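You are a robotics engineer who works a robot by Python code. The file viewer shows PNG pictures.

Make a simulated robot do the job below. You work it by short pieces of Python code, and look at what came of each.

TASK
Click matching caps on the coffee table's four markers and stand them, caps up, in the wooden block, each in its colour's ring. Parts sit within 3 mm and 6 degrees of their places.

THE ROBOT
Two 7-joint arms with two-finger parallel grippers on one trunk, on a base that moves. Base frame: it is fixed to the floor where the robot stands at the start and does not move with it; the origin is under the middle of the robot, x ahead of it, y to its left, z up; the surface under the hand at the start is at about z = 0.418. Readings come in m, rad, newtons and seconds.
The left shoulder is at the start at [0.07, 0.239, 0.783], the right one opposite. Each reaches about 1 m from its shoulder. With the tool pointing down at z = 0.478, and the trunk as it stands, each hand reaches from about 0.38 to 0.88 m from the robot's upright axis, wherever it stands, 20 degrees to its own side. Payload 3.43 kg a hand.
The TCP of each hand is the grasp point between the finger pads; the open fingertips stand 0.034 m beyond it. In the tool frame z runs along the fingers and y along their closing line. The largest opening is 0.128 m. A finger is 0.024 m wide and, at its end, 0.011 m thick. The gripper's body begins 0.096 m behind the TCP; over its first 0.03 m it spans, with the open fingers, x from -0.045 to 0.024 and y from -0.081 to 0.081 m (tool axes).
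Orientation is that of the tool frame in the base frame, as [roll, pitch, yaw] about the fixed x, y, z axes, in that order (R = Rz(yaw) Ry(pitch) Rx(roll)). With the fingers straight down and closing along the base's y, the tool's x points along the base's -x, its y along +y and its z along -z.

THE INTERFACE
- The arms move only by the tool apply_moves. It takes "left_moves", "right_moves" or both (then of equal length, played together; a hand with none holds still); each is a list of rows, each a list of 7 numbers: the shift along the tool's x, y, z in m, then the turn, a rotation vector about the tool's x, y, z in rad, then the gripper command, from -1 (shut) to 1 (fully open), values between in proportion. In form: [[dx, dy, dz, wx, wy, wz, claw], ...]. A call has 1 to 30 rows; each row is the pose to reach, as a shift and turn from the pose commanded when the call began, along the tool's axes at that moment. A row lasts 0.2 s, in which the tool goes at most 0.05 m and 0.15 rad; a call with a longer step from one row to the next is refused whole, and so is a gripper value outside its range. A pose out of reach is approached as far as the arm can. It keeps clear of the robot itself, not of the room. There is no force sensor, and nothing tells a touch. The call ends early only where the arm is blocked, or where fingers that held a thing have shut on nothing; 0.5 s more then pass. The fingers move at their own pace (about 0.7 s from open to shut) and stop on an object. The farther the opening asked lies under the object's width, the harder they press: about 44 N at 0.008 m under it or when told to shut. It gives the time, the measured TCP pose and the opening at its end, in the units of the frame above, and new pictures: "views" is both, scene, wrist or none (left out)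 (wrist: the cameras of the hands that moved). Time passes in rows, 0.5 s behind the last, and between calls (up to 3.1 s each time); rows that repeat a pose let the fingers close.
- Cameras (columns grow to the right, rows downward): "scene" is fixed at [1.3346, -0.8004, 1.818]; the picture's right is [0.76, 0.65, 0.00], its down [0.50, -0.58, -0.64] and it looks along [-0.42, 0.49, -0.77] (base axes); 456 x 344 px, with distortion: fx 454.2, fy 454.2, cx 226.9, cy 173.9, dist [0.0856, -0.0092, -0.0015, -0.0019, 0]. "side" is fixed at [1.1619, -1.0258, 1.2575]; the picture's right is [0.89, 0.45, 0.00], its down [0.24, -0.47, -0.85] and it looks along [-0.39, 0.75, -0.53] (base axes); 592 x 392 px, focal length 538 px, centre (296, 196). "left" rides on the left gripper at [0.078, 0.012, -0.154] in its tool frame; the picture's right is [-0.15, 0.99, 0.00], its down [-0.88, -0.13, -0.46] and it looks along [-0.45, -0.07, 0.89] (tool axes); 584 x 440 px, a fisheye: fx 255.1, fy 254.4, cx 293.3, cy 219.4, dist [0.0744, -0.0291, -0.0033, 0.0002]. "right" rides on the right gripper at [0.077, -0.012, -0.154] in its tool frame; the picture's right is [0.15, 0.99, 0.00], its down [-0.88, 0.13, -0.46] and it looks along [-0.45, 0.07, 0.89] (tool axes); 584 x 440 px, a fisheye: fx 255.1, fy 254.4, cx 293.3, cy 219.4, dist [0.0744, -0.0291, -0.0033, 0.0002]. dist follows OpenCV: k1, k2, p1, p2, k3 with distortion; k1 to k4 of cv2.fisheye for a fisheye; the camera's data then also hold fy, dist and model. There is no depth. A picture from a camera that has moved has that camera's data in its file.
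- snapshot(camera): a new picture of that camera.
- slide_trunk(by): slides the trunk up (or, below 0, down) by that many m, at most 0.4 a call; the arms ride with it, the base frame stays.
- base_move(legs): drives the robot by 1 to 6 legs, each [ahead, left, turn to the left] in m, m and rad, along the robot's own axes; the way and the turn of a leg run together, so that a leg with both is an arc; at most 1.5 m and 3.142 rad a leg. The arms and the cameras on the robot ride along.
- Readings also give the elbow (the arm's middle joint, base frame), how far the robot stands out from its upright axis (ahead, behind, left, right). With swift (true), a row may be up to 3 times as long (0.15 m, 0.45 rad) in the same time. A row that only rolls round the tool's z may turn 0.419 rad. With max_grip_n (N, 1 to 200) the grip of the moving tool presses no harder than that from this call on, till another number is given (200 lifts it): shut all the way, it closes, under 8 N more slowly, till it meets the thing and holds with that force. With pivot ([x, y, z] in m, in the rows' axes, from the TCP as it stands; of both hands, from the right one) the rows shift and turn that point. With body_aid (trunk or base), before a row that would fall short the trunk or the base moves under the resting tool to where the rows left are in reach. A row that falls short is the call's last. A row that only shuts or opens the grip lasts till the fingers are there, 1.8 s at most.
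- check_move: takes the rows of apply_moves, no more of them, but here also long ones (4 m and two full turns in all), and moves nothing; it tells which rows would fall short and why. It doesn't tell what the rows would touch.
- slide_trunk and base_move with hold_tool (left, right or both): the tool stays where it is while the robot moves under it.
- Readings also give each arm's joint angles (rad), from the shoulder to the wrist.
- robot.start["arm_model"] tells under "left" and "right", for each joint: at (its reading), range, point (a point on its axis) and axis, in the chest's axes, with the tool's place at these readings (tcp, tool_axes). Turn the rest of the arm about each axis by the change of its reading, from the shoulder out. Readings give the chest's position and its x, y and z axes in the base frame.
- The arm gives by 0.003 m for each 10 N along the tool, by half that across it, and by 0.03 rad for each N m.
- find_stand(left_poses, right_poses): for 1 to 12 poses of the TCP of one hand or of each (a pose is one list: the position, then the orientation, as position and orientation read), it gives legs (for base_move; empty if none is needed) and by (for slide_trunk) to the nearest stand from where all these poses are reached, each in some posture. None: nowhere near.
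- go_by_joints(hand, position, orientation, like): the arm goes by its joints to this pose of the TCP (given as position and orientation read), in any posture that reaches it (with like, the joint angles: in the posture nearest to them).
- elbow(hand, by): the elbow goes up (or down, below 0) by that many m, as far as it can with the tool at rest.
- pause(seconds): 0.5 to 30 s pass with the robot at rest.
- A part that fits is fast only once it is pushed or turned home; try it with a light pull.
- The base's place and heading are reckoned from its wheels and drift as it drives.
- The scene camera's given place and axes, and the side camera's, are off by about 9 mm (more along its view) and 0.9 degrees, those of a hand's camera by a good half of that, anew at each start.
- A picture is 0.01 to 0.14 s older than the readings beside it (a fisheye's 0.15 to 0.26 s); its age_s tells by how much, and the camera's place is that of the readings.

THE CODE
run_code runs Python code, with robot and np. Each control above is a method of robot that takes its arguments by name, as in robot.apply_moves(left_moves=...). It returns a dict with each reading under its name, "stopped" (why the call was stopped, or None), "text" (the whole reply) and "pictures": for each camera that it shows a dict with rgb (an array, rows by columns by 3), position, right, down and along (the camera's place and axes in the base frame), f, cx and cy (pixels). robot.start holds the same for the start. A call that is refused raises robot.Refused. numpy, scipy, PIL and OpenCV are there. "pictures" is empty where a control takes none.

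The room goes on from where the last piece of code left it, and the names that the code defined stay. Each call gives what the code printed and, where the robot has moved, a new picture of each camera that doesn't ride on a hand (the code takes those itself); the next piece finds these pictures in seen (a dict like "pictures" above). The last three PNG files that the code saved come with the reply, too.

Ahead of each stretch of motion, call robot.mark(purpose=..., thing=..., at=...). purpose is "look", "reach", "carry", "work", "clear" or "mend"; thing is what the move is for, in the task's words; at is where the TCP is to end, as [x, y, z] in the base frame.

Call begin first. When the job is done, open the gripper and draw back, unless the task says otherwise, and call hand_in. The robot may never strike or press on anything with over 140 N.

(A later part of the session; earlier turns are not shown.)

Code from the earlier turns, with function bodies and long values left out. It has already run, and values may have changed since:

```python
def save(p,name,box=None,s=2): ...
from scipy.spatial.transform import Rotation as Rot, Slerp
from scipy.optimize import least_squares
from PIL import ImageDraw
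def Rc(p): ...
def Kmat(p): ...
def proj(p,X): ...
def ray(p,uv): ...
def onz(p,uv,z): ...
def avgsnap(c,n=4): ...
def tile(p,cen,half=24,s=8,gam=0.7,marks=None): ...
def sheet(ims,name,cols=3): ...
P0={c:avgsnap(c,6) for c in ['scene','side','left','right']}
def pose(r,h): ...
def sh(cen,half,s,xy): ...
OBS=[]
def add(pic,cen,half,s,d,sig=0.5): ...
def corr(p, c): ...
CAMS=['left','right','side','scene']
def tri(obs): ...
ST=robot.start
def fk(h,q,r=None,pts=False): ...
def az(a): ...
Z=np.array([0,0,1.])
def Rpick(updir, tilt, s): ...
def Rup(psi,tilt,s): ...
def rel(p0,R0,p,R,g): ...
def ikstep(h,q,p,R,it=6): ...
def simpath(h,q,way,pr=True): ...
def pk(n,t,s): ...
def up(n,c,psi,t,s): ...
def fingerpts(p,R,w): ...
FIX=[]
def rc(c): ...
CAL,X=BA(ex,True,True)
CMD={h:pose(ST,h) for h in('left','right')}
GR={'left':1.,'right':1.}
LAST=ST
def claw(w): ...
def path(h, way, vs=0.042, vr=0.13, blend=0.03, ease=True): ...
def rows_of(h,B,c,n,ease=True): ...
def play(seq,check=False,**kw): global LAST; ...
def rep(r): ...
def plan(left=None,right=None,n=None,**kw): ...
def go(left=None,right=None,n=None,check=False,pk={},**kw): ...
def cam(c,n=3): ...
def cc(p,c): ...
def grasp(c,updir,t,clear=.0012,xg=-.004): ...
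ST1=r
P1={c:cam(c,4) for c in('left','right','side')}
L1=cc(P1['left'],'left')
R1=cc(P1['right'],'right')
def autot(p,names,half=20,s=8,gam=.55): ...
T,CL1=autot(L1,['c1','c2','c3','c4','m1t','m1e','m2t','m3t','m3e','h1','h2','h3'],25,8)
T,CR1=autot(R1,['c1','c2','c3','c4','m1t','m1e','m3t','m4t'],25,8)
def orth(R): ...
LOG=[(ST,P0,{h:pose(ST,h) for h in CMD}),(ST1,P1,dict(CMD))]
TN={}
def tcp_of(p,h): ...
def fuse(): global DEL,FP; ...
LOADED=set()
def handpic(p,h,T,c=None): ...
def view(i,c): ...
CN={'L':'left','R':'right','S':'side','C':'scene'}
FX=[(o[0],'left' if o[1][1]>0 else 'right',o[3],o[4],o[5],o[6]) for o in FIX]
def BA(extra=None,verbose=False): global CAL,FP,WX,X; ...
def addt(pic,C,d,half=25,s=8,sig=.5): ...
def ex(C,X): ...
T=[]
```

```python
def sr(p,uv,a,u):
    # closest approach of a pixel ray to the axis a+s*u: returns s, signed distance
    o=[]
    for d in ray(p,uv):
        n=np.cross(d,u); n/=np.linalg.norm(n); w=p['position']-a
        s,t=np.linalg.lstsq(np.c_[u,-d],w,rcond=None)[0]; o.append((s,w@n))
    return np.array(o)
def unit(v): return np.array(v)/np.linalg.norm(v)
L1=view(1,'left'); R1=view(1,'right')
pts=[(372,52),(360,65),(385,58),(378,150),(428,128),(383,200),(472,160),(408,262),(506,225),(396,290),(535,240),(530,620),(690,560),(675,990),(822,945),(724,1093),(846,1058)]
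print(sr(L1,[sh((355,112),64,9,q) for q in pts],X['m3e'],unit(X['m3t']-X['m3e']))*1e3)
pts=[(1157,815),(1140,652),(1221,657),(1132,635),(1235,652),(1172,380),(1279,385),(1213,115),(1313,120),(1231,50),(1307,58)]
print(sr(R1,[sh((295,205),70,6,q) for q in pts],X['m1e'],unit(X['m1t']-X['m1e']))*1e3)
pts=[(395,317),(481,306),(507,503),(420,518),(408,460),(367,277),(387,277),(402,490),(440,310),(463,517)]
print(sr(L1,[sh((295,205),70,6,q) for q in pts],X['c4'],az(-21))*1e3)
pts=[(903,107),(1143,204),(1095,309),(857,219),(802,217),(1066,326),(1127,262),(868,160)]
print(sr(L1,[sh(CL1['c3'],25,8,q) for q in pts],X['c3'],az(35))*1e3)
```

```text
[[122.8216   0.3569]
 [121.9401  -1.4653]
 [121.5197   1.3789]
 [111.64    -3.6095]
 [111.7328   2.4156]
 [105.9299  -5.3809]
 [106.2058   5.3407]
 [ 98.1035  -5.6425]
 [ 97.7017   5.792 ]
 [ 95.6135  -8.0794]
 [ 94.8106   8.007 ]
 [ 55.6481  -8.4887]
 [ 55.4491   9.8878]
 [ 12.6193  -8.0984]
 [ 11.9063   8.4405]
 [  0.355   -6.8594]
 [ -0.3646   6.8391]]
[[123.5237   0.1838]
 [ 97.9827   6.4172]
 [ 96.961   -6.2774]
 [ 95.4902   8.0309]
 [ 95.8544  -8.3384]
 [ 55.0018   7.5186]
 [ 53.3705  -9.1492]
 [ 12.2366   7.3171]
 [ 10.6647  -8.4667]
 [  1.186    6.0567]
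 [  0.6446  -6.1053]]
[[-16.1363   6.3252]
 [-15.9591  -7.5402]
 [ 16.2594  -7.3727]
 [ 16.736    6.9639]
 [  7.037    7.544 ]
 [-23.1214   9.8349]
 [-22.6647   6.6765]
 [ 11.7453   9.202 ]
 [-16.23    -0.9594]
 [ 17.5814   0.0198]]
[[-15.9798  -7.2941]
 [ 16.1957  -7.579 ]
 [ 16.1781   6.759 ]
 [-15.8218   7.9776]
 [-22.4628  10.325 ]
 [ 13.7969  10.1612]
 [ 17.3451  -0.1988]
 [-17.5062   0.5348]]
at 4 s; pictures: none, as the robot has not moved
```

```python
ZT=.4177
def tocmd(h,p,R,i=-1):
    # command that brings the true pose to (p,R), from the offset seen at stop i
    c=LOG[i][2][h]; f=FP[i][h]
    return p-(f[0]-c[0]), c[1]@f[1].T@R
def stop(n=4,loaded=False):
    global FP
    PP={c:cam(c,n) for c in('left','right','side')}; LOG.append((LAST,PP,dict(CMD))); i=len(LOG)-1
    if loaded: LOADED.add(i)
    old=FP; fuse()
    for k in range(len(old)): FP[k]=old[k]
    print('stop',i,{h:(DEL[h+'E'][i]*1e3).round(1) for h in TN}); return i
u=unit(X['m1t']-X['m1e']); c=X['m1e']+u*.066; c[2]=ZT+.0085
gR,RR=grasp(c,np.degrees(np.arctan2(u[1],u[0])),26,.0008)
c=X['c4']+az(-21)*.004; c[2]=ZT+.0073
gL,RL=grasp(c,-21,10,.0008,xg=-.001); gL=gL-RL[:,1]*.0012
print(gR,gL)
cR=tocmd('right',gR,RR); cL=tocmd('left',gL,RL)
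robot.mark(purpose='reach',thing='black marker and black cap',at=list(gR))
go(left=[(cL[0]+Z*.012,cL[1],claw(.04)),(*cL,claw(.036))],right=[(cR[0]+Z*.012,cR[1],claw(.04)),(*cR,claw(.036))],n=5,pk=dict(blend=.01))
i=stop()
def show(i,name='a.png',cen=(295,205),half=70,s=6,marks={}):
    sheet([tile(LOG[i][1][h],cen,half,s,.55,proj(view(i,h),marks[h]) if h in marks else None) for h in TN],name,2)
show(i,half=90,s=5,marks={'left':[X['c4']],'right':[X['m1t'],X['m1e']]})
S=view(i,'side'); sheet([tile(S,proj(S,p)[0],30,10,.7) for p in(gL,gR)],'b.png',2)
```

```text
[ 0.5895 -0.1746  0.4543] [0.7312 0.1394 0.4541]
t 5.3 stopped None base [-0.0008, -0.0012, -0.002] chest [0.0038, -0.001, 0.7825]
  left [0.7316 0.1393 0.455 ] err mm [0.3 2.  0.4] mrad [5. 0. 3.] w 0.0348 q [ 1.48  0.25 -1.68  0.94  1.64 -1.58  0.33] elb [0.49 0.31 0.74]
  right [ 0.5897 -0.176   0.4555] err mm [ 1.1 -0.4  0.1] mrad [ 2. -3.  0.] w 0.0378 q [ 1.45  0.52 -1.66  1.39  1.86 -1.66  0.96] elb [ 0.46 -0.42  0.73]
stop 2 {'left': array([0.3, 2.8, 0.9, 5. , 1.2, 3.5]), 'right': array([ 0.9,  0.5,  0.5,  1.7, -1.7,  0.9])}
at 5 s; pictures: scene, side, a.png, b.png
```

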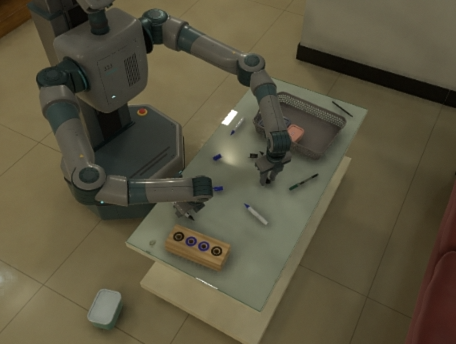

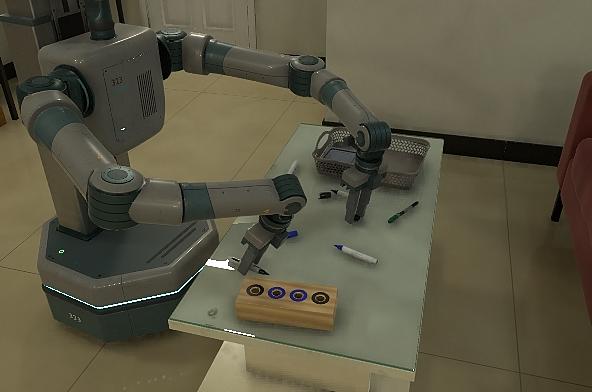

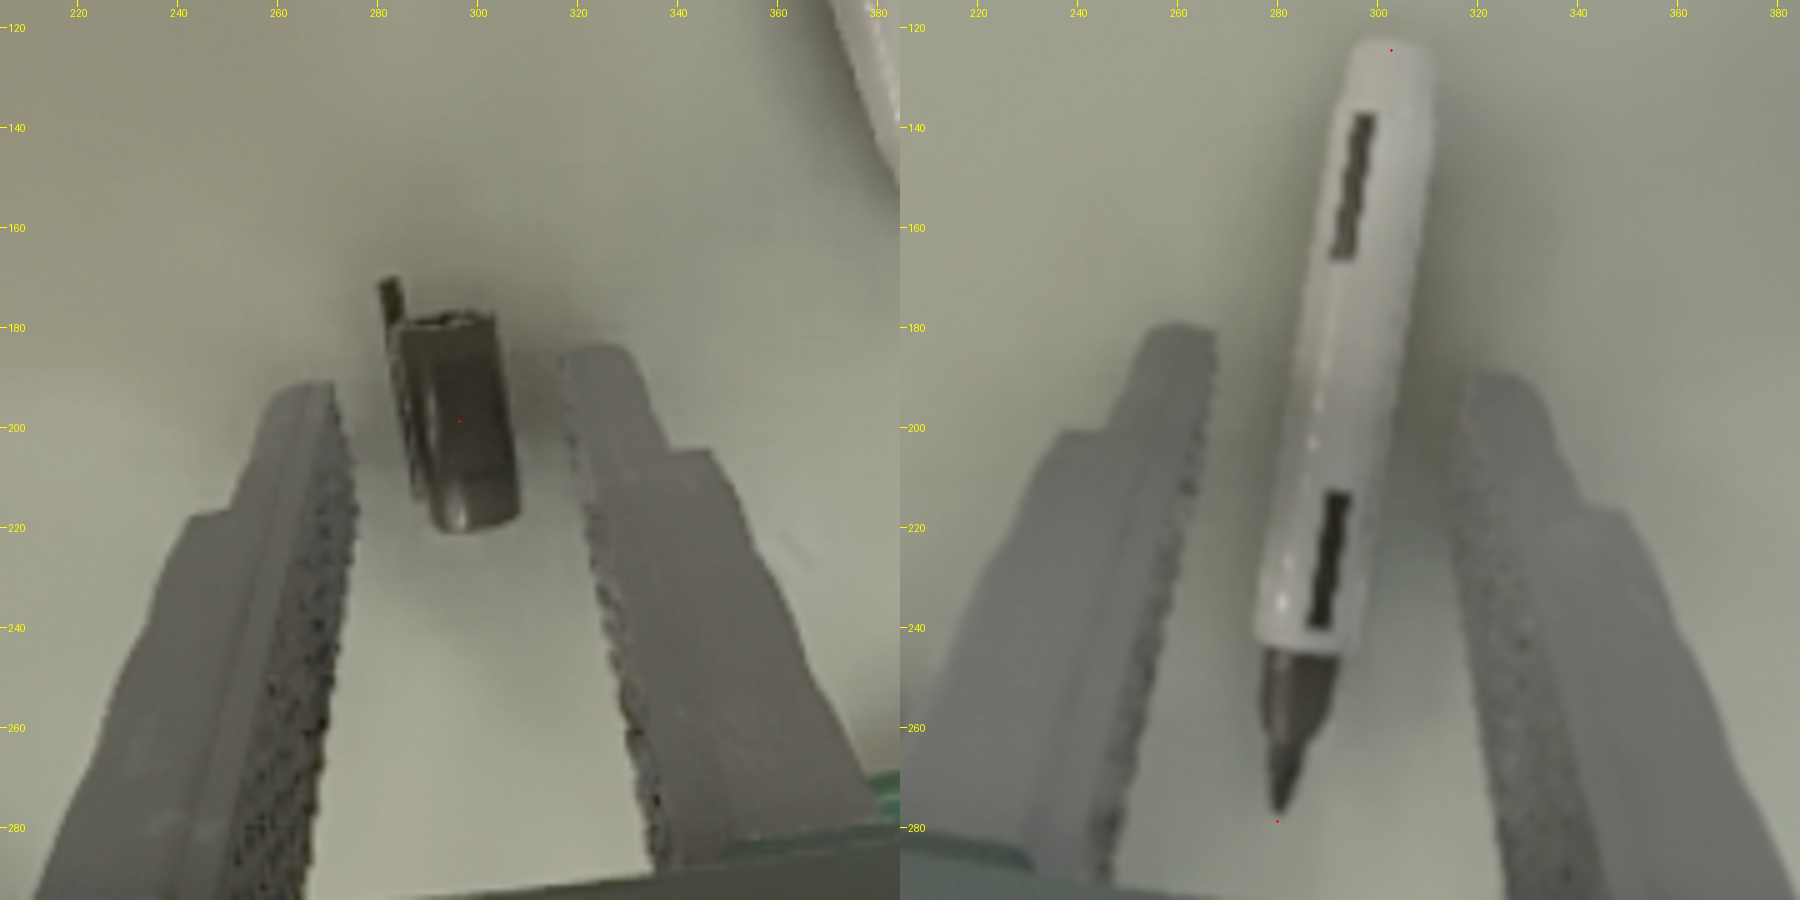

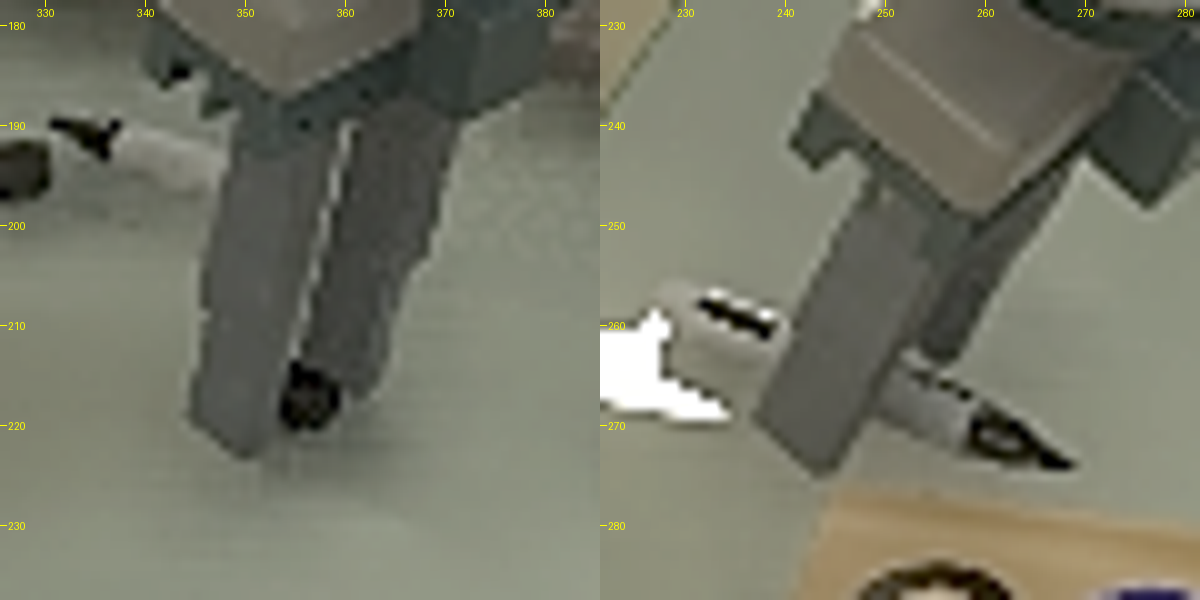

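```python
play({h:[(CMD[h][0]-Z*.0006,CMD[h][1],claw(.026)),(CMD[h][0]-Z*.0006,CMD[h][1],-1.)] for h in TN})
i=stop()
show(i,half=90,s=5,marks={'left':[X['c4']],'right':[X['m1t'],X['m1e']]})
```

```text
t 6.8 stopped None base [-0.0008, -0.0012, -0.002] chest [0.0039, -0.001, 0.7825]
  left [0.7317 0.1392 0.4548] err mm [0.4 1.9 0.8] mrad [-1. -0.  4.] w 0.0172 q [ 1.48  0.25 -1.68  0.95  1.64 -1.58  0.33] elb [0.49 0.32 0.74]
  right [ 0.5895 -0.1762  0.4553] err mm [ 0.9 -0.6  0.5] mrad [0. 1. 2.] w 0.0144 q [ 1.44  0.52 -1.66  1.39  1.86 -1.66  0.96] elb [ 0.46 -0.42  0.73]
stop 3 {'left': array([ 0.2,  2.5,  0.1, -1.4, -0.9,  4.5]), 'right': array([0.8, 0.1, 1.2, 1.2, 0.8, 2.1])}
at 7 s; pictures: scene, side, a.png
```

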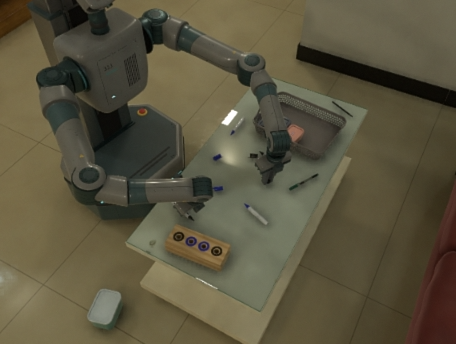

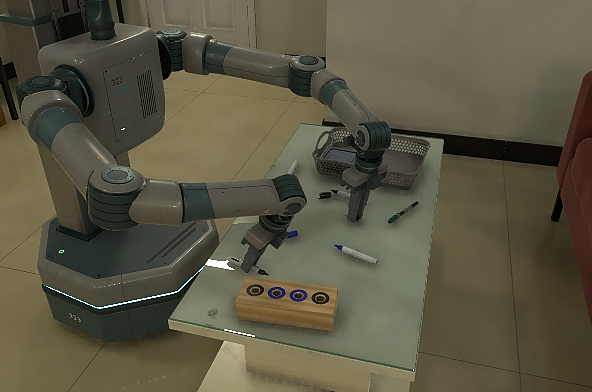

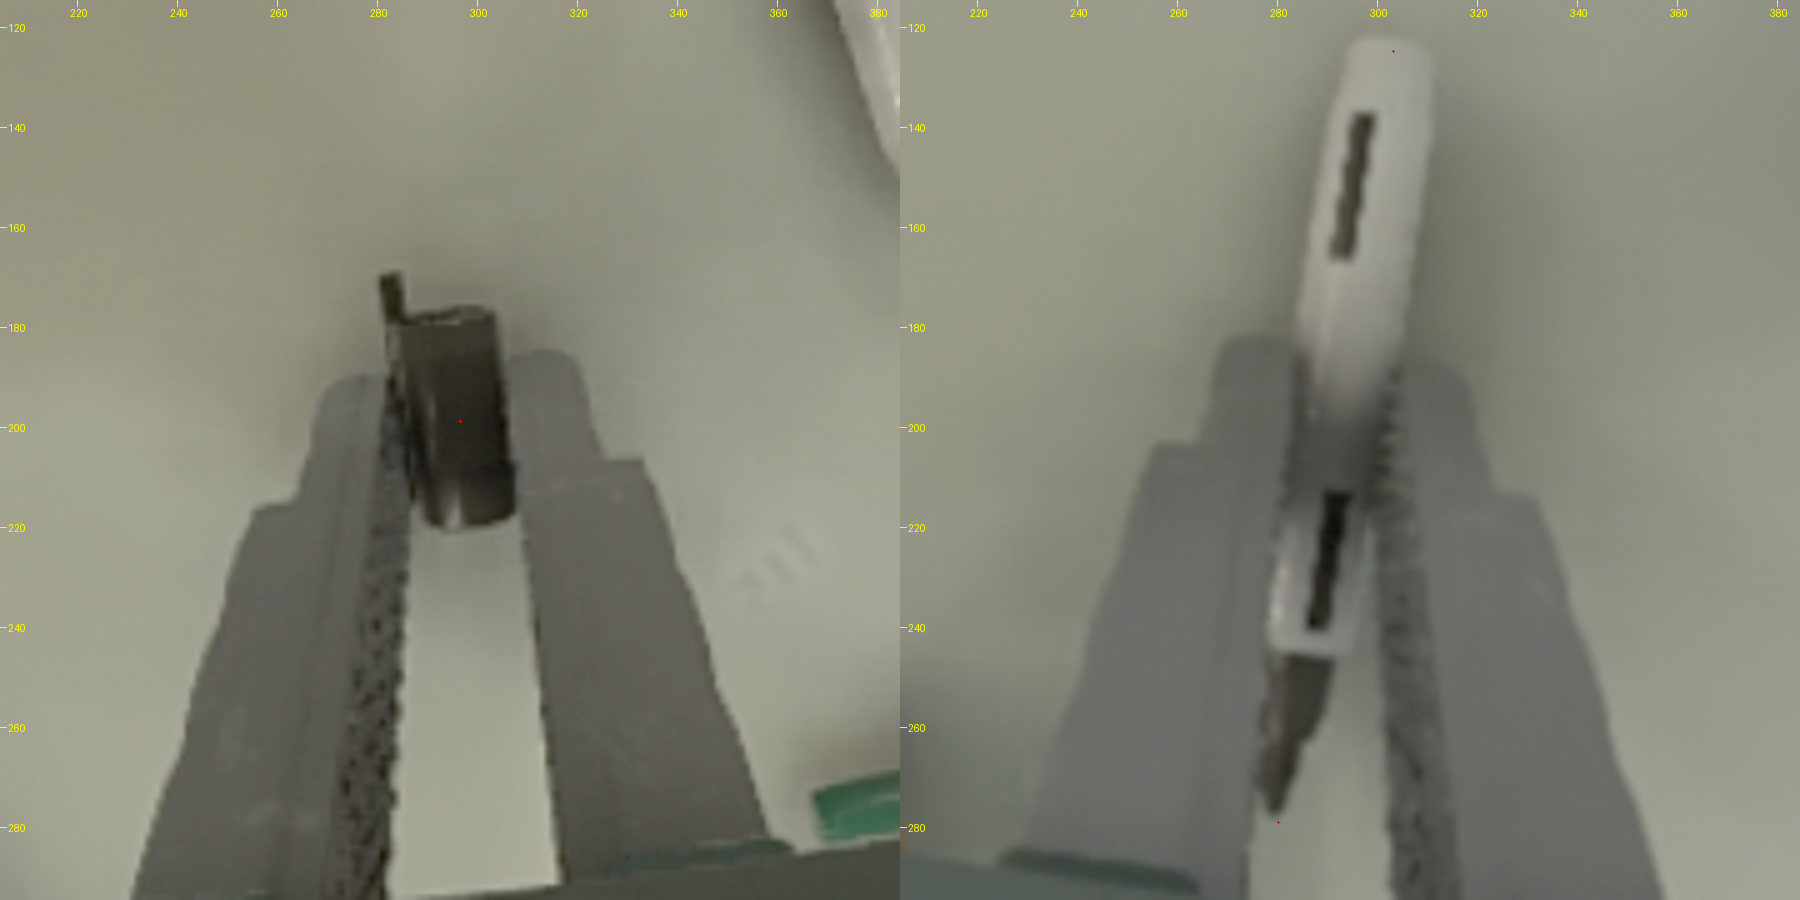

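```python
LM=.1232; LC=.0335; SH=.0975
def totool(T,a): return T[1].T@(np.array(a)-T[0])
def toworld(T,a): return T[0]+T[1]@a
R3=view(3,'right'); L3=view(3,'left')
t,e=onz(R3,[sh((295,205),90,5,q) for q in[(1276,815),(1388,49)]],.4263)
o,c=onz(L3,[sh((295,205),90,5,q) for q in[(447,316),(469,521)]],.4253)
print(t,e,np.linalg.norm(t-e),o,c,np.linalg.norm(o-c))
# in-hand: (lower end point, unit direction up)
IH={'right':(totool(FP[3]['right'],e),FP[3]['right'][1].T@unit(t-e)),'left':(totool(FP[3]['left'],o),FP[3]['left'][1].T@unit(c-o))}
print(IH)
def hold(h,base,psi,ih=None,up=Z):
    # TCP pose that stands the held part upright with its lower end at base, hand pointing to azimuth psi
    a,u=ih or IH[h]; f=unit(np.array([0,0,1.])-u*u[2]); A=np.c_[u,f,np.cross(u,f)]
    g=unit(az(psi)-up*(up@az(psi))); B=np.c_[up,g,np.cross(up,g)]; R=B@A.T
    return np.array(base)-R@a,R
def dcmd(h,p,R): return p-DEL[h][:3],Rot.from_rotvec(-DEL[h][3:]).as_matrix()@R
KB=np.array([.70,-.07,.485])
tR=dcmd('right',*hold('right',KB,33)); tL=dcmd('left',*hold('left',KB+Z*(LM+.008),-85))
def mixR(A,B,t): return Rot.from_rotvec(Rot.from_matrix(B@A.T).as_rotvec()*t).as_matrix()@A
wR=[(CMD['right'][0]+Z*.05,CMD['right'][1],-1),(*tR,-1)]
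wL=[(CMD['left'][0]+Z*.05,CMD['left'][1],-1),(tL[0]+Z*.025+az(95)*.03,mixR(CMD['left'][1],tL[1],.9),-1),(*tL,-1)]
for h,w in(('right',wR),('left',wL)): simpath(h,LAST[h+'_joint angles'],[(h,a,b) for a,b,g in w])
go(wL,wR,check=True)
```

```text
[ 0.6361 -0.1792  0.4263] [ 0.5146 -0.1692  0.4263] 0.12183772609954642 [0.7084 0.1496 0.4253] [0.7388 0.1368 0.4253] 0.033001854193051995
{'right': (array([ 0.0546, -0.0001,  0.0592]), array([-0.8982,  0.0011, -0.4395])), 'left': (array([0.0197, 0.0012, 0.0328]), array([-0.9839, -0.0377, -0.1746]))}
right  [ 1.52  0.52 -1.67  1.41  1.93 -1.7   0.98] err 0.000 rot   0 minj6 1.68 elb [ 0.46 -0.42  0.76] wr [ 0.69 -0.18  0.72]
right  [ 1.2   0.78 -1.44  2.1   0.36 -0.84  1.09] err 0.000 rot  96 minj6 0.84 elb [ 0.38 -0.52  0.67] wr [ 0.5  -0.2   0.66]
left   [ 1.54  0.25 -1.66  0.95  1.66 -1.64  0.33] err 0.000 rot   0 minj6 1.61 elb [0.49 0.31 0.77] wr [0.77 0.12 0.74]
left   [ 1.11  0.51 -0.93  1.56  1.87 -0.89 -0.59] err 0.000 rot  95 minj6 0.89 elb [0.43 0.43 0.63] wr [0.66 0.21 0.74]
left   [ 0.98  0.39 -0.8   1.46  1.94 -0.93 -0.89] err 0.000 rot  11 minj6 0.90 elb [0.42 0.38 0.58] wr [0.68 0.19 0.68]
17 every row is in reach
at 7 s; pictures: scene, side
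```

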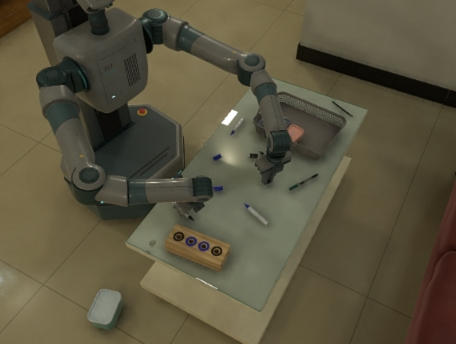

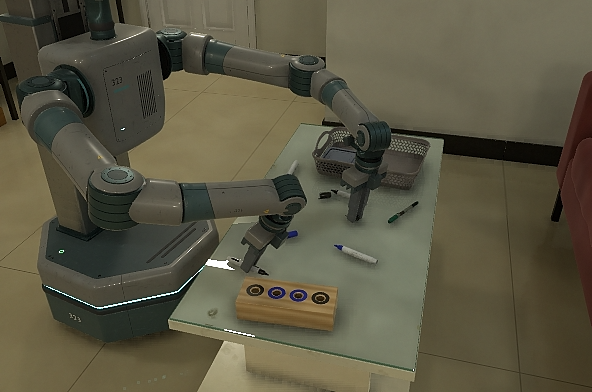

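```python
from scipy.spatial import cKDTree
def boxp(x,y,z,d=.008):
    g=np.meshgrid(*[np.linspace(a,b,max(2,int((b-a)/d)+1)) for a,b in(x,y,z)]); return np.stack([k.ravel() for k in g],1)
def handpts(h,g,ih=None,L=0):
    w=max((g+1)*.032,.008); sy=.012 if h=='left' else -.012
    F=[boxp((-.012,.012),(w,w+.011),(0,.034),.004),boxp((-.012,.012),(-w-.011,-w),(0,.034),.004),boxp((-.013,.013),(w,w+.02),(-.096,0)),boxp((-.013,.013),(-w-.02,-w),(-.096,0)),
       boxp((-.045,.024),(-.081,.081),(-.17,-.096),.012),boxp((-.05,.05),(-.05,.05),(-.29,-.17),.02),boxp((.055,.1),(sy-.022,sy+.022),(-.18,-.14),.015)]
    if ih is not None: F.append(np.array([ih[0]+ih[1]*s for s in np.linspace(0,L,20)]))
    return np.vstack(F)
def clear(seq,held={}):
    n=len(list(seq.values())[0]); o=[]
    for k in range(n):
        W={}
        for h in TN:
            p,R,g=seq[h][k] if h in seq else (*CMD[h],GR[h]); W[h]=p+handpts(h,g,*held.get(h,(None,0)))@R.T
        o.append((cKDTree(W['left']).query(W['right'])[0].min(),W['left'][:,2].min()-ZT,W['right'][:,2].min()-ZT))
    print('gap / left z / right z (mm)\n',(np.array(o).T*1e3).round().astype(int))
    return np.array(o)
seq=plan(wL,wR); o=clear(seq,{'left':(IH['left'],LC),'right':(IH['right'],LM)})
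assert o[:,0].min()>.005
robot.mark(purpose='carry',thing='black cap to the black marker',at=list(tL[0]))
play(seq)
i=stop()
def partpts(i,h,L): T=FP[i][h]; return [toworld(T,IH[h][0]),toworld(T,IH[h][0]+IH[h][1]*L)]
m=partpts(i,'left',LC)+partpts(i,'right',LM)
show(i,cen=(295,170),half=130,s=4,marks={'left':m,'right':m})
S=view(i,'side'); sheet([tile(S,proj(S,m[3])[0],50,10,.7,proj(S,m))],'b.png',1)
```

```text
gap / left z / right z (mm)
 [[153 148 139 130 124 120 118 119 121 114 106  92  79  68  50  19   8]
 [ 21  56  69  80  91 102 114 126 139 152 166 179 193 197 187 160 148]
 [ 19  51  52  49  46  44  43  42  42  42  44  46  50  54  59  65  67]]
t 10.9 stopped None base [-0.0008, -0.0012, -0.002] chest [0.0033, 0.0001, 0.783]
  left [ 0.6963 -0.0413  0.6416] err mm [-0.4  2.2  0.3] mrad [ 1. -1.  5.] w 0.0172 q [ 1.04  0.45 -0.92  1.48  2.05 -0.83 -0.92] elb [0.42 0.4  0.6 ]
  right [ 0.6761 -0.0877  0.5586] err mm [ 1.3 -1.3 -1.3] mrad [7. 1. 3.] w 0.0144 q [ 1.25  0.79 -1.51  2.11  0.33 -0.83  1.16] elb [ 0.38 -0.52  0.68]
stop 4 {'left': array([-1.4,  2.5,  0.8,  1.4, -1.4,  3.8]), 'right': array([ 1.2, -0.4, -0.3,  6.7,  0.7,  2.2])}
at 11 s; pictures: scene, side, b.png
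```

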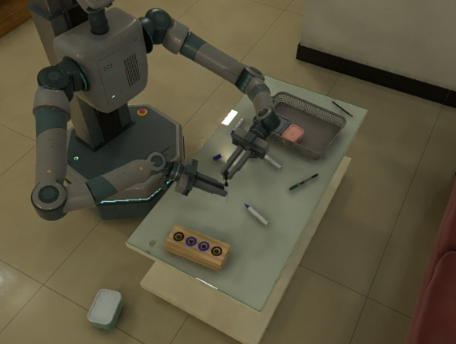

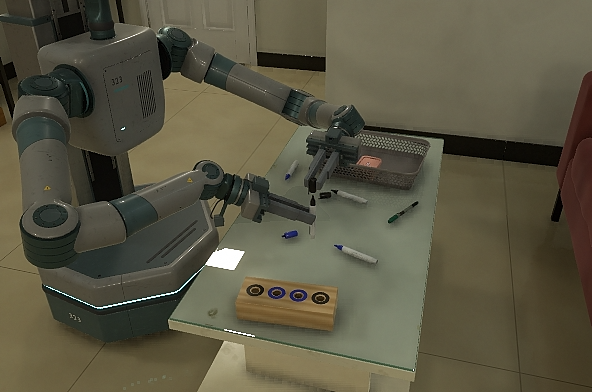

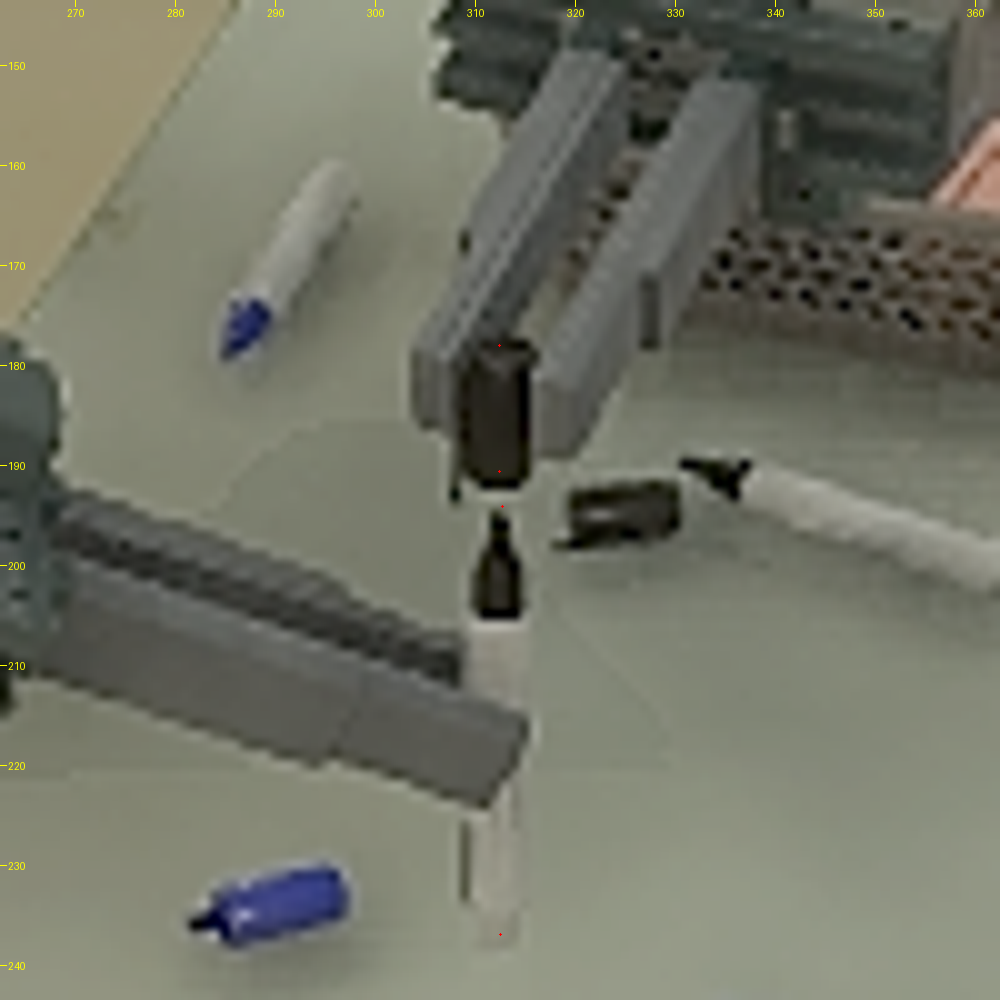

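```python
sheet([tile(LOG[i][1]['left'],(290,170),55,7,.55,proj(view(i,'left'),m)),tile(LOG[i][1]['right'],(282,270),55,7,.55,proj(view(i,'right'),m))],'a.png',2)
save(LOG[i][1]['left'],'l.png');save(LOG[i][1]['right'],'r.png')
print(np.array(m))
```

```text
[[ 0.699  -0.0697  0.6167]
 [ 0.699  -0.0697  0.6502]
 [ 0.7002 -0.0701  0.4848]
 [ 0.7003 -0.0708  0.608 ]]
at 11 s; pictures: a.png, l.png, r.png
```

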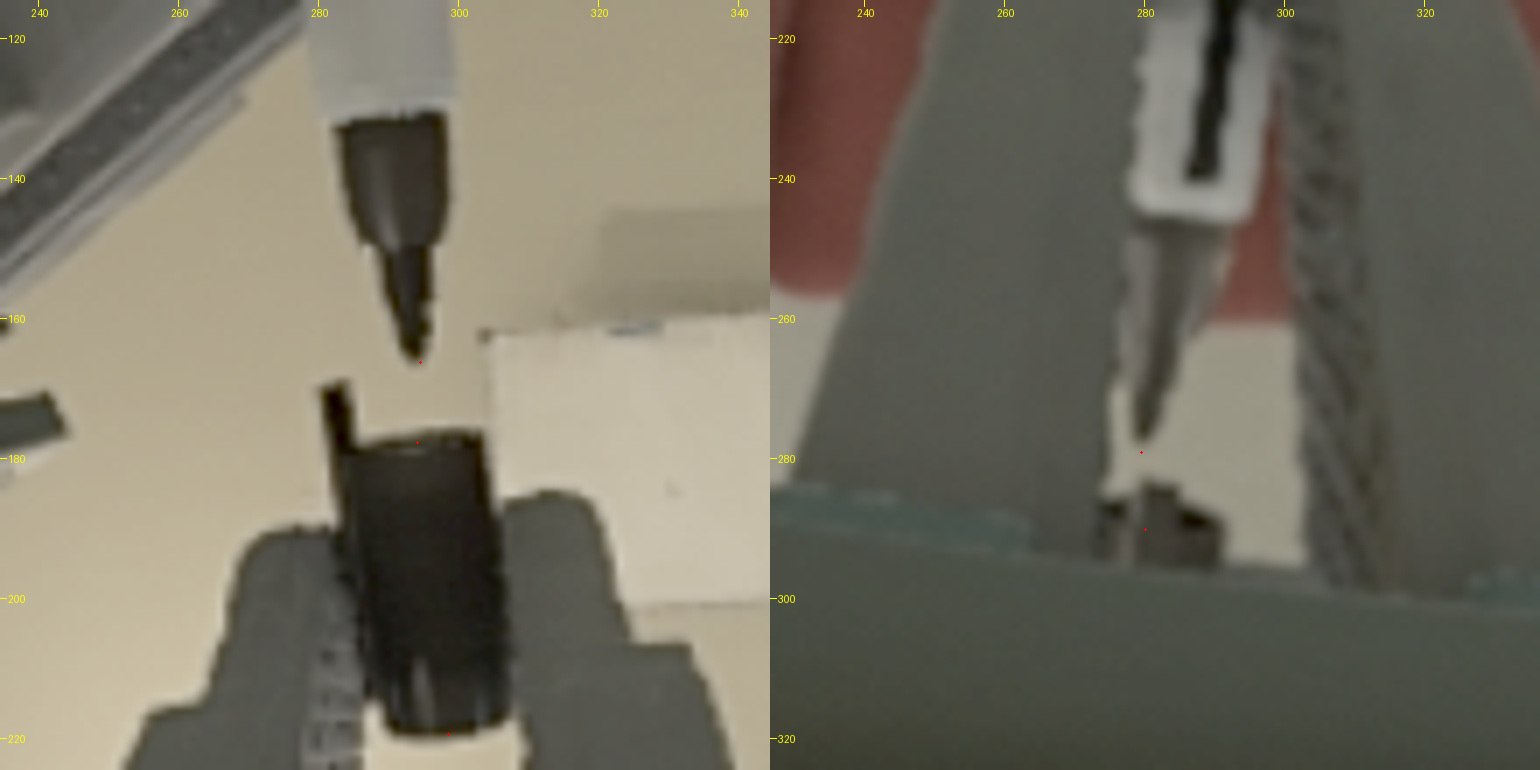

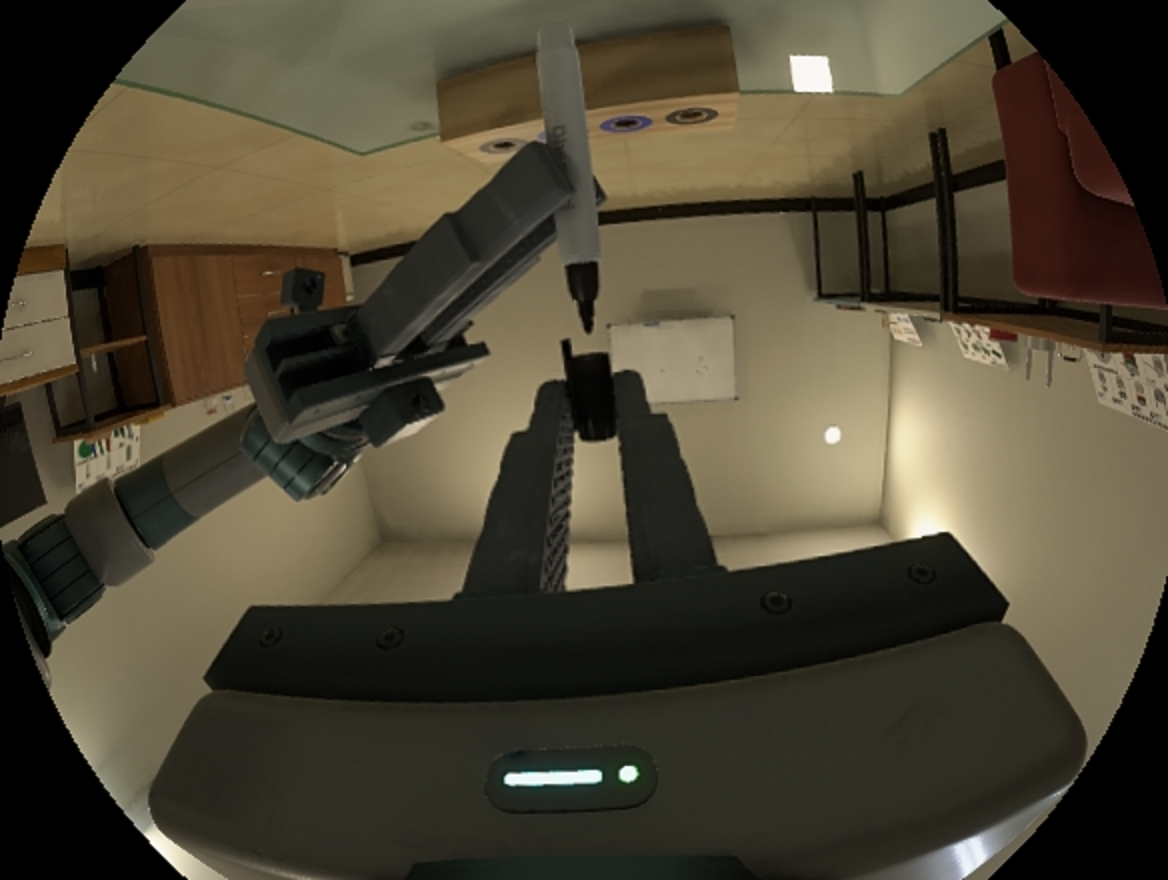

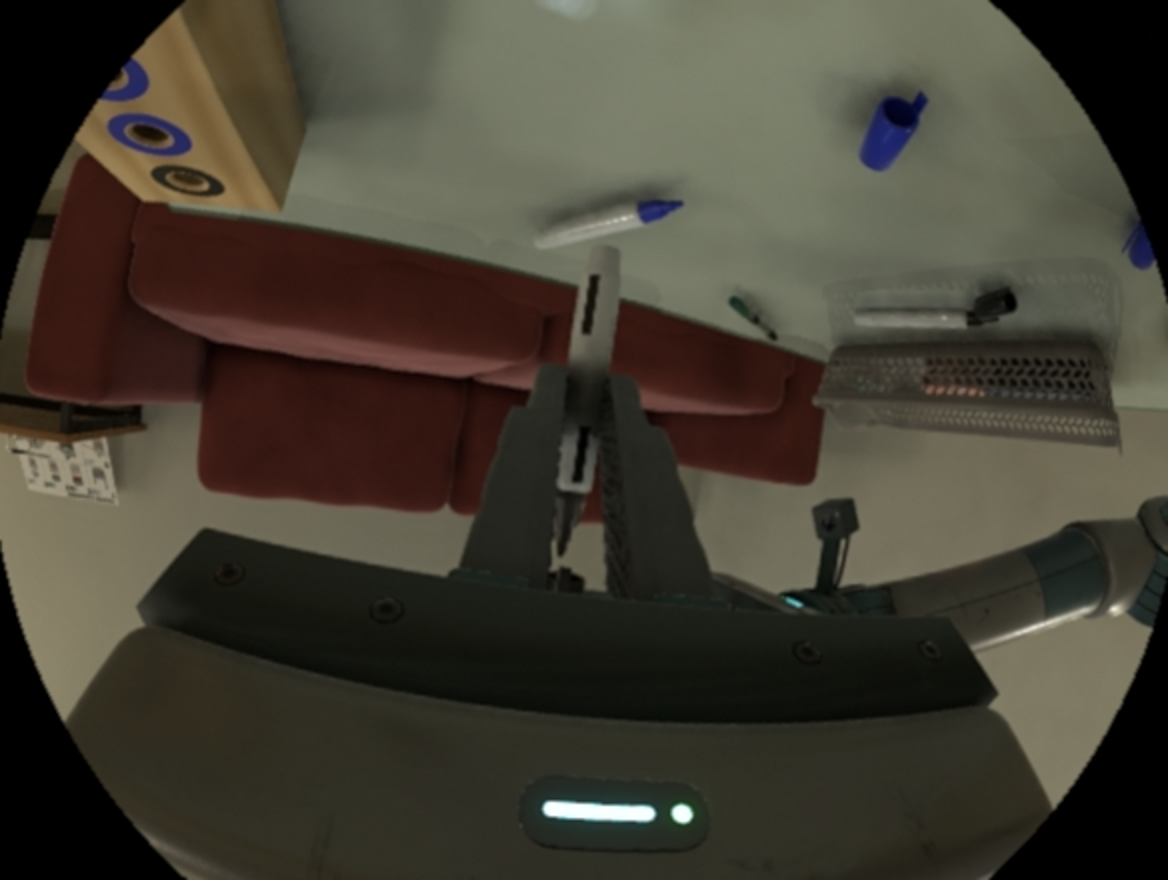

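```python
L4=view(4,'left'); R4=view(4,'right')
X['camL4']=L4['position']; X['camR4']=R4['position']; X['k4e']=m[2]
T,CL4=autot(L4,['h1','h3','h4','bb1','bb4','camR4','k4e'],25,8)
T2,CR4=autot(R4,['h3','h4','bb4','c1','m2t','m2e','c3','m3e','camL4'],25,8); sheet(T+T2,'a.png',4)
L2=view(2,'left'); R2=view(2,'right')
T,CL2=autot(L2,['c1','c2','c3','m3t','m3e','m2t'],25,8)
T2,CR2=autot(R2,['c1','c2'],25,8); sheet(T+T2,'b.png',4)
```

```text
at 11 s; pictures: a.png, b.png
```

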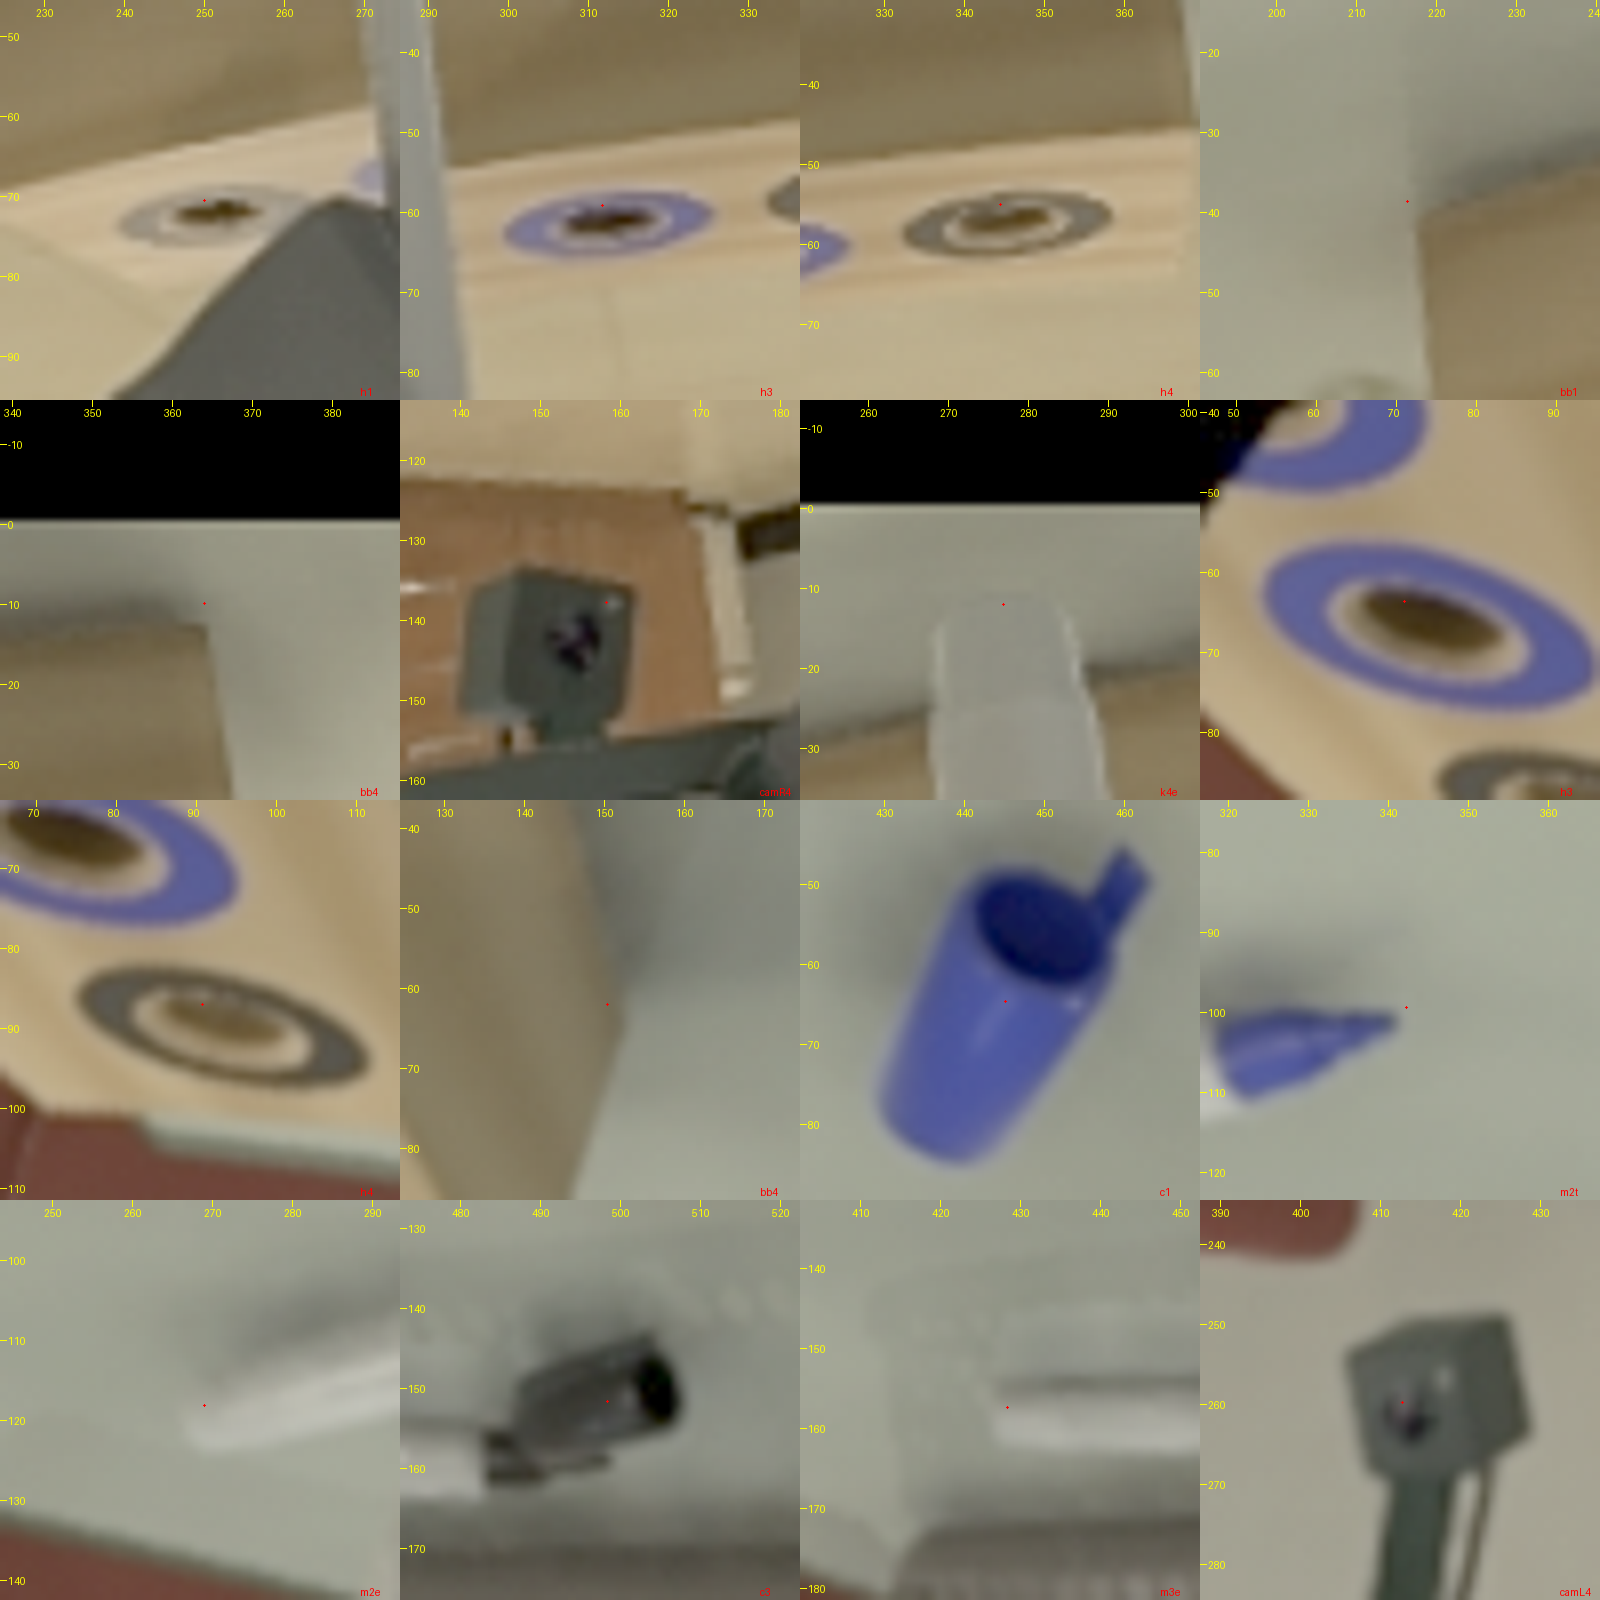

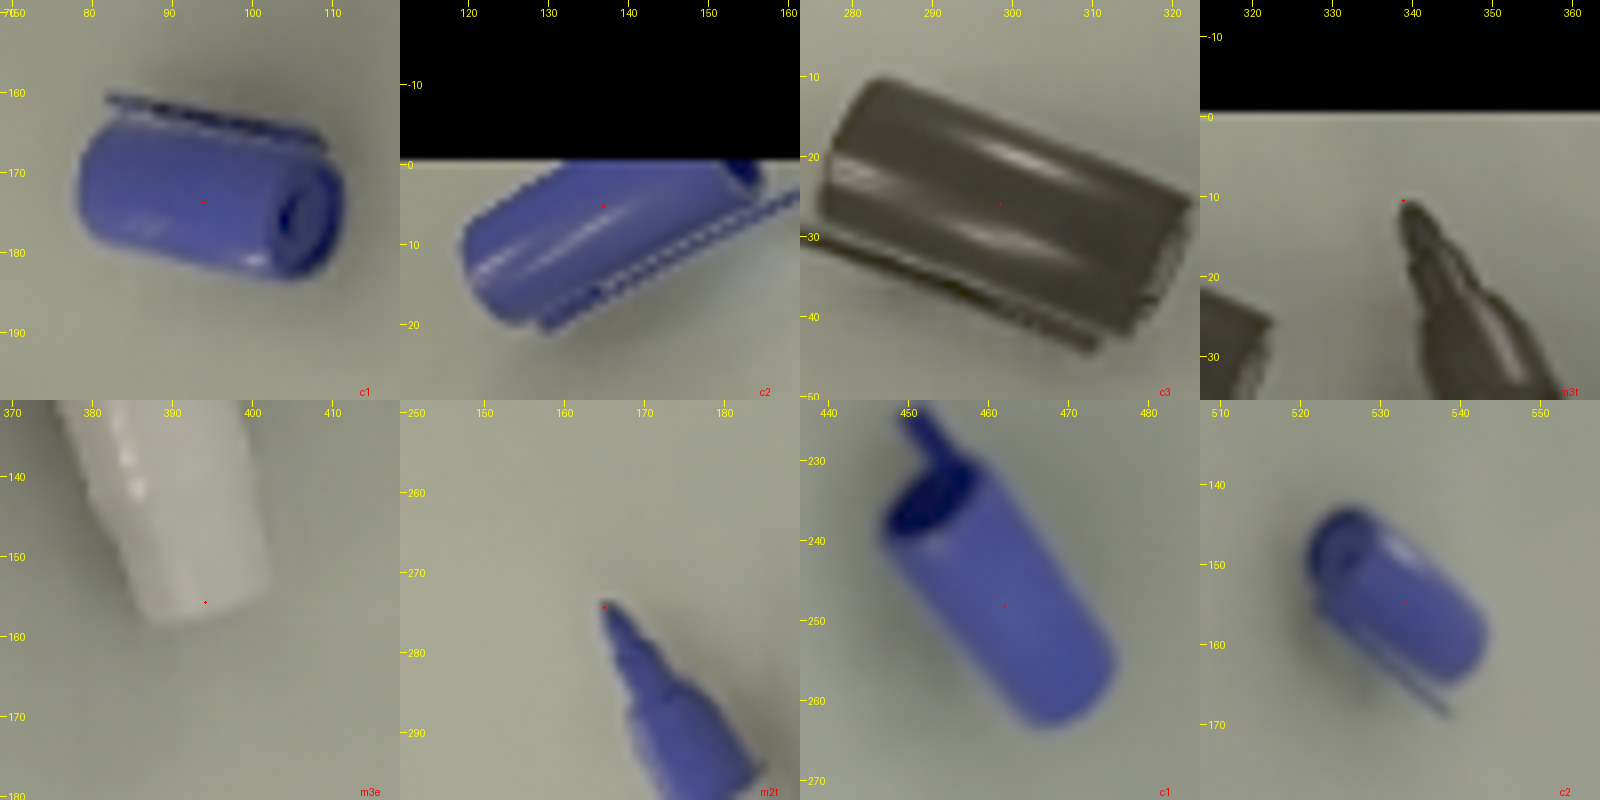

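```python
addt('L4',CL4,{'h1':(216,216),'h3':(608,225),'h4':(1007,225),'bb1':(1417,219),'bb4':(205,623)})
addt('R4',CR4,{'h3':(1430,631),'h4':(222,1031),'bb4':(626,1023),'c1':(989,1028),'m2t':(1395,1022),'m2e':(191,1432),'c3':(599,1409),'m3e':(996,1421)})
addt('L2',CL2,{'c1':(208,198),'c3':(1004,208),'m3t':(1407,203),'m3e':(207,605),'m2t':(606,602)})
addt('R2',CR2,{'c1':(998,593),'c2':(1398,596)})
def ob(pic,n,uv,sig=.5): OBS.append((pic,n,np.array(uv,float),sig))
ob('L4','k4e',sh(CL4['k4e'],25,8,(1000,620)),.7); ob('R4','k4e',sh((295,205),90,5,(1388,49)),.7)
ob('L4','k4t',sh((290,170),55,7,(415,362))); ob('R4','k4t',sh((282,270),55,7,(1143,442)))
ob('L4','k4s',sh((290,170),55,7,(390,117))); ob('R4','k4s',sh((282,270),55,7,(1180,216)),1)
ob('L4','k4o',sh((290,170),55,7,(416,445))); ob('R4','k4o',sh((282,270),55,7,(1161,514)))
ob('L4','k4c',sh((290,170),55,7,(447,727)))
S4=view(4,'side'); cs=rc(proj(S4,m[3])[0])
for n,xy in {'k4t':(500,510),'k4e':(497,938),'k4o':(496,474),'k4c':(499,353)}.items(): ob('S4',n,sh(cs,50,10,xy),.5)
for k in('camL4','camR4'): X.pop(k)
def ex(C,X):
    zb=np.mean([X[n][2] for n in ['bb1','bb2','bb3','bb4']])
    r=[(X[n][2]-zb)/.0003 for n in ['bb1','bb2','bb3','bb4']]+[(zb-.418)/.003]
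    g=[n for n in X if n[0]=='m']; zm=np.mean([X[n][2] for n in g]); r+=[(X[n][2]-zm)/.0004 for n in g]+[(zm-zb-.0085)/.0005]
    r+=[(X[n][2]-zm+.001)/.0004 for n in X if n[0]=='c']
    g=[n for n in X if n[0]=='h' or n[:2]=='bt']; zm=np.mean([X[n][2] for n in g]); r+=[(X[n][2]-zm)/.0003 for n in g]
    r+=list((X['h1']+X['h3']-2*X['h2'])/.0002)+list((X['h2']+X['h4']-2*X['h3'])/.0002)
    return r
BA(ex,True)
um=unit(X['k4t']-X['k4e']); uc=unit(X['k4c']-X['k4o']); print(um,uc,np.linalg.norm(X['k4t']-X['k4e']),np.linalg.norm(X['k4s']-X['k4e']),np.linalg.norm(X['k4c']-X['k4o']))
d=X['k4o']-X['k4t']; print('offset',d-um*(d@um),d@um)
print(IH); print(totool(FP[4]['right'],X['k4e']),FP[4]['right'][1].T@um,totool(FP[4]['left'],X['k4o']),FP[4]['left'][1].T@uc)
print([ (FP[2][h][0]) for h in TN])
```

```text
cost 53.61666162773976 388 wx 0.011368652069112996
  outl L0 fix [ 1.4 -0.6]
  outl L0 fix [ 1.2 -0.2]
  outl L0 fix [-0.1  2.1]
  outl R0 fix [-1.6 -0.5]
  outl R0 fix [-1.5 -0.6]
  outl R4 m2e [ 0.5 -1.1]
left [-0.0019  0.0012 -0.0023  0.0076 -0.0048 -0.0039]
right [ 0.0011  0.0003  0.0046  0.0002  0.009  -0.0154]
side [-0.0032 -0.0035 -0.0035  0.0052 -0.0095  0.0075]
scene [ 0.0002  0.0001  0.0013 -0.0075 -0.0016  0.0055]
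bb1 [ 0.6195 -0.2506  0.4192]
bb2 [ 0.6427 -0.3296  0.4191]
bb3 [ 0.8432 -0.2705  0.4191]
bb4 [ 0.8185 -0.1891  0.4191]
bt1 [ 0.6184 -0.2497  0.4685]
bt2 [ 0.6418 -0.3286  0.4685]
bt3 [ 0.8437 -0.2694  0.4685]
bt4 [ 0.8189 -0.1902  0.4685]
c1 [ 0.6076 -0.0112  0.4268]
c2 [0.4964 0.1071 0.4268]
c3 [0.6055 0.2106 0.4264]
c4 [0.7238 0.1437 0.4267]
h1 [ 0.6619 -0.2805  0.4685]
h2 [ 0.7078 -0.2666  0.4685]
h3 [ 0.7537 -0.2527  0.4685]
h4 [ 0.7996 -0.2388  0.4685]
k4c [ 0.6986 -0.069   0.6491]
k4e [ 0.6991 -0.0703  0.4845]
k4o [ 0.6983 -0.0675  0.6162]
k4s [ 0.6995 -0.0698  0.5807]
k4t [ 0.6994 -0.0706  0.6077]
m1e [ 0.5146 -0.1684  0.4276]
m1t [ 0.6377 -0.1786  0.4275]
m2e [ 0.8514 -0.0194  0.4281]
m2t [ 0.7272 -0.0018  0.4269]
m3e [0.7294 0.2274 0.4278]
m3t [0.6075 0.2448 0.4275]
m4e [0.4338 0.3591 0.4277]
m4t [0.4577 0.2372 0.4276]
[ 0.0029 -0.002   1.    ] [ 0.0091 -0.0453  0.9989] 0.12313278569000449 0.09620364369753429 0.03294108259749937
offset [-0.0011  0.0031  0.    ] 0.008559170094464087
{'right': (array([ 0.0546, -0.0001,  0.0592]), array([-0.8982,  0.0011, -0.4395])), 'left': (array([0.0197, 0.0012, 0.0328]), array([-0.9839, -0.0377, -0.1746]))}
[0.0548 0.0002 0.0592] [-0.8995  0.0032 -0.4368] [0.0203 0.0009 0.0307] [-0.991  -0.0328 -0.1297]
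[array([0.7315, 0.1398, 0.4555]), array([ 0.5897, -0.1751,  0.4559])]
at 11 s; pictures: none, as the robot has not moved
```

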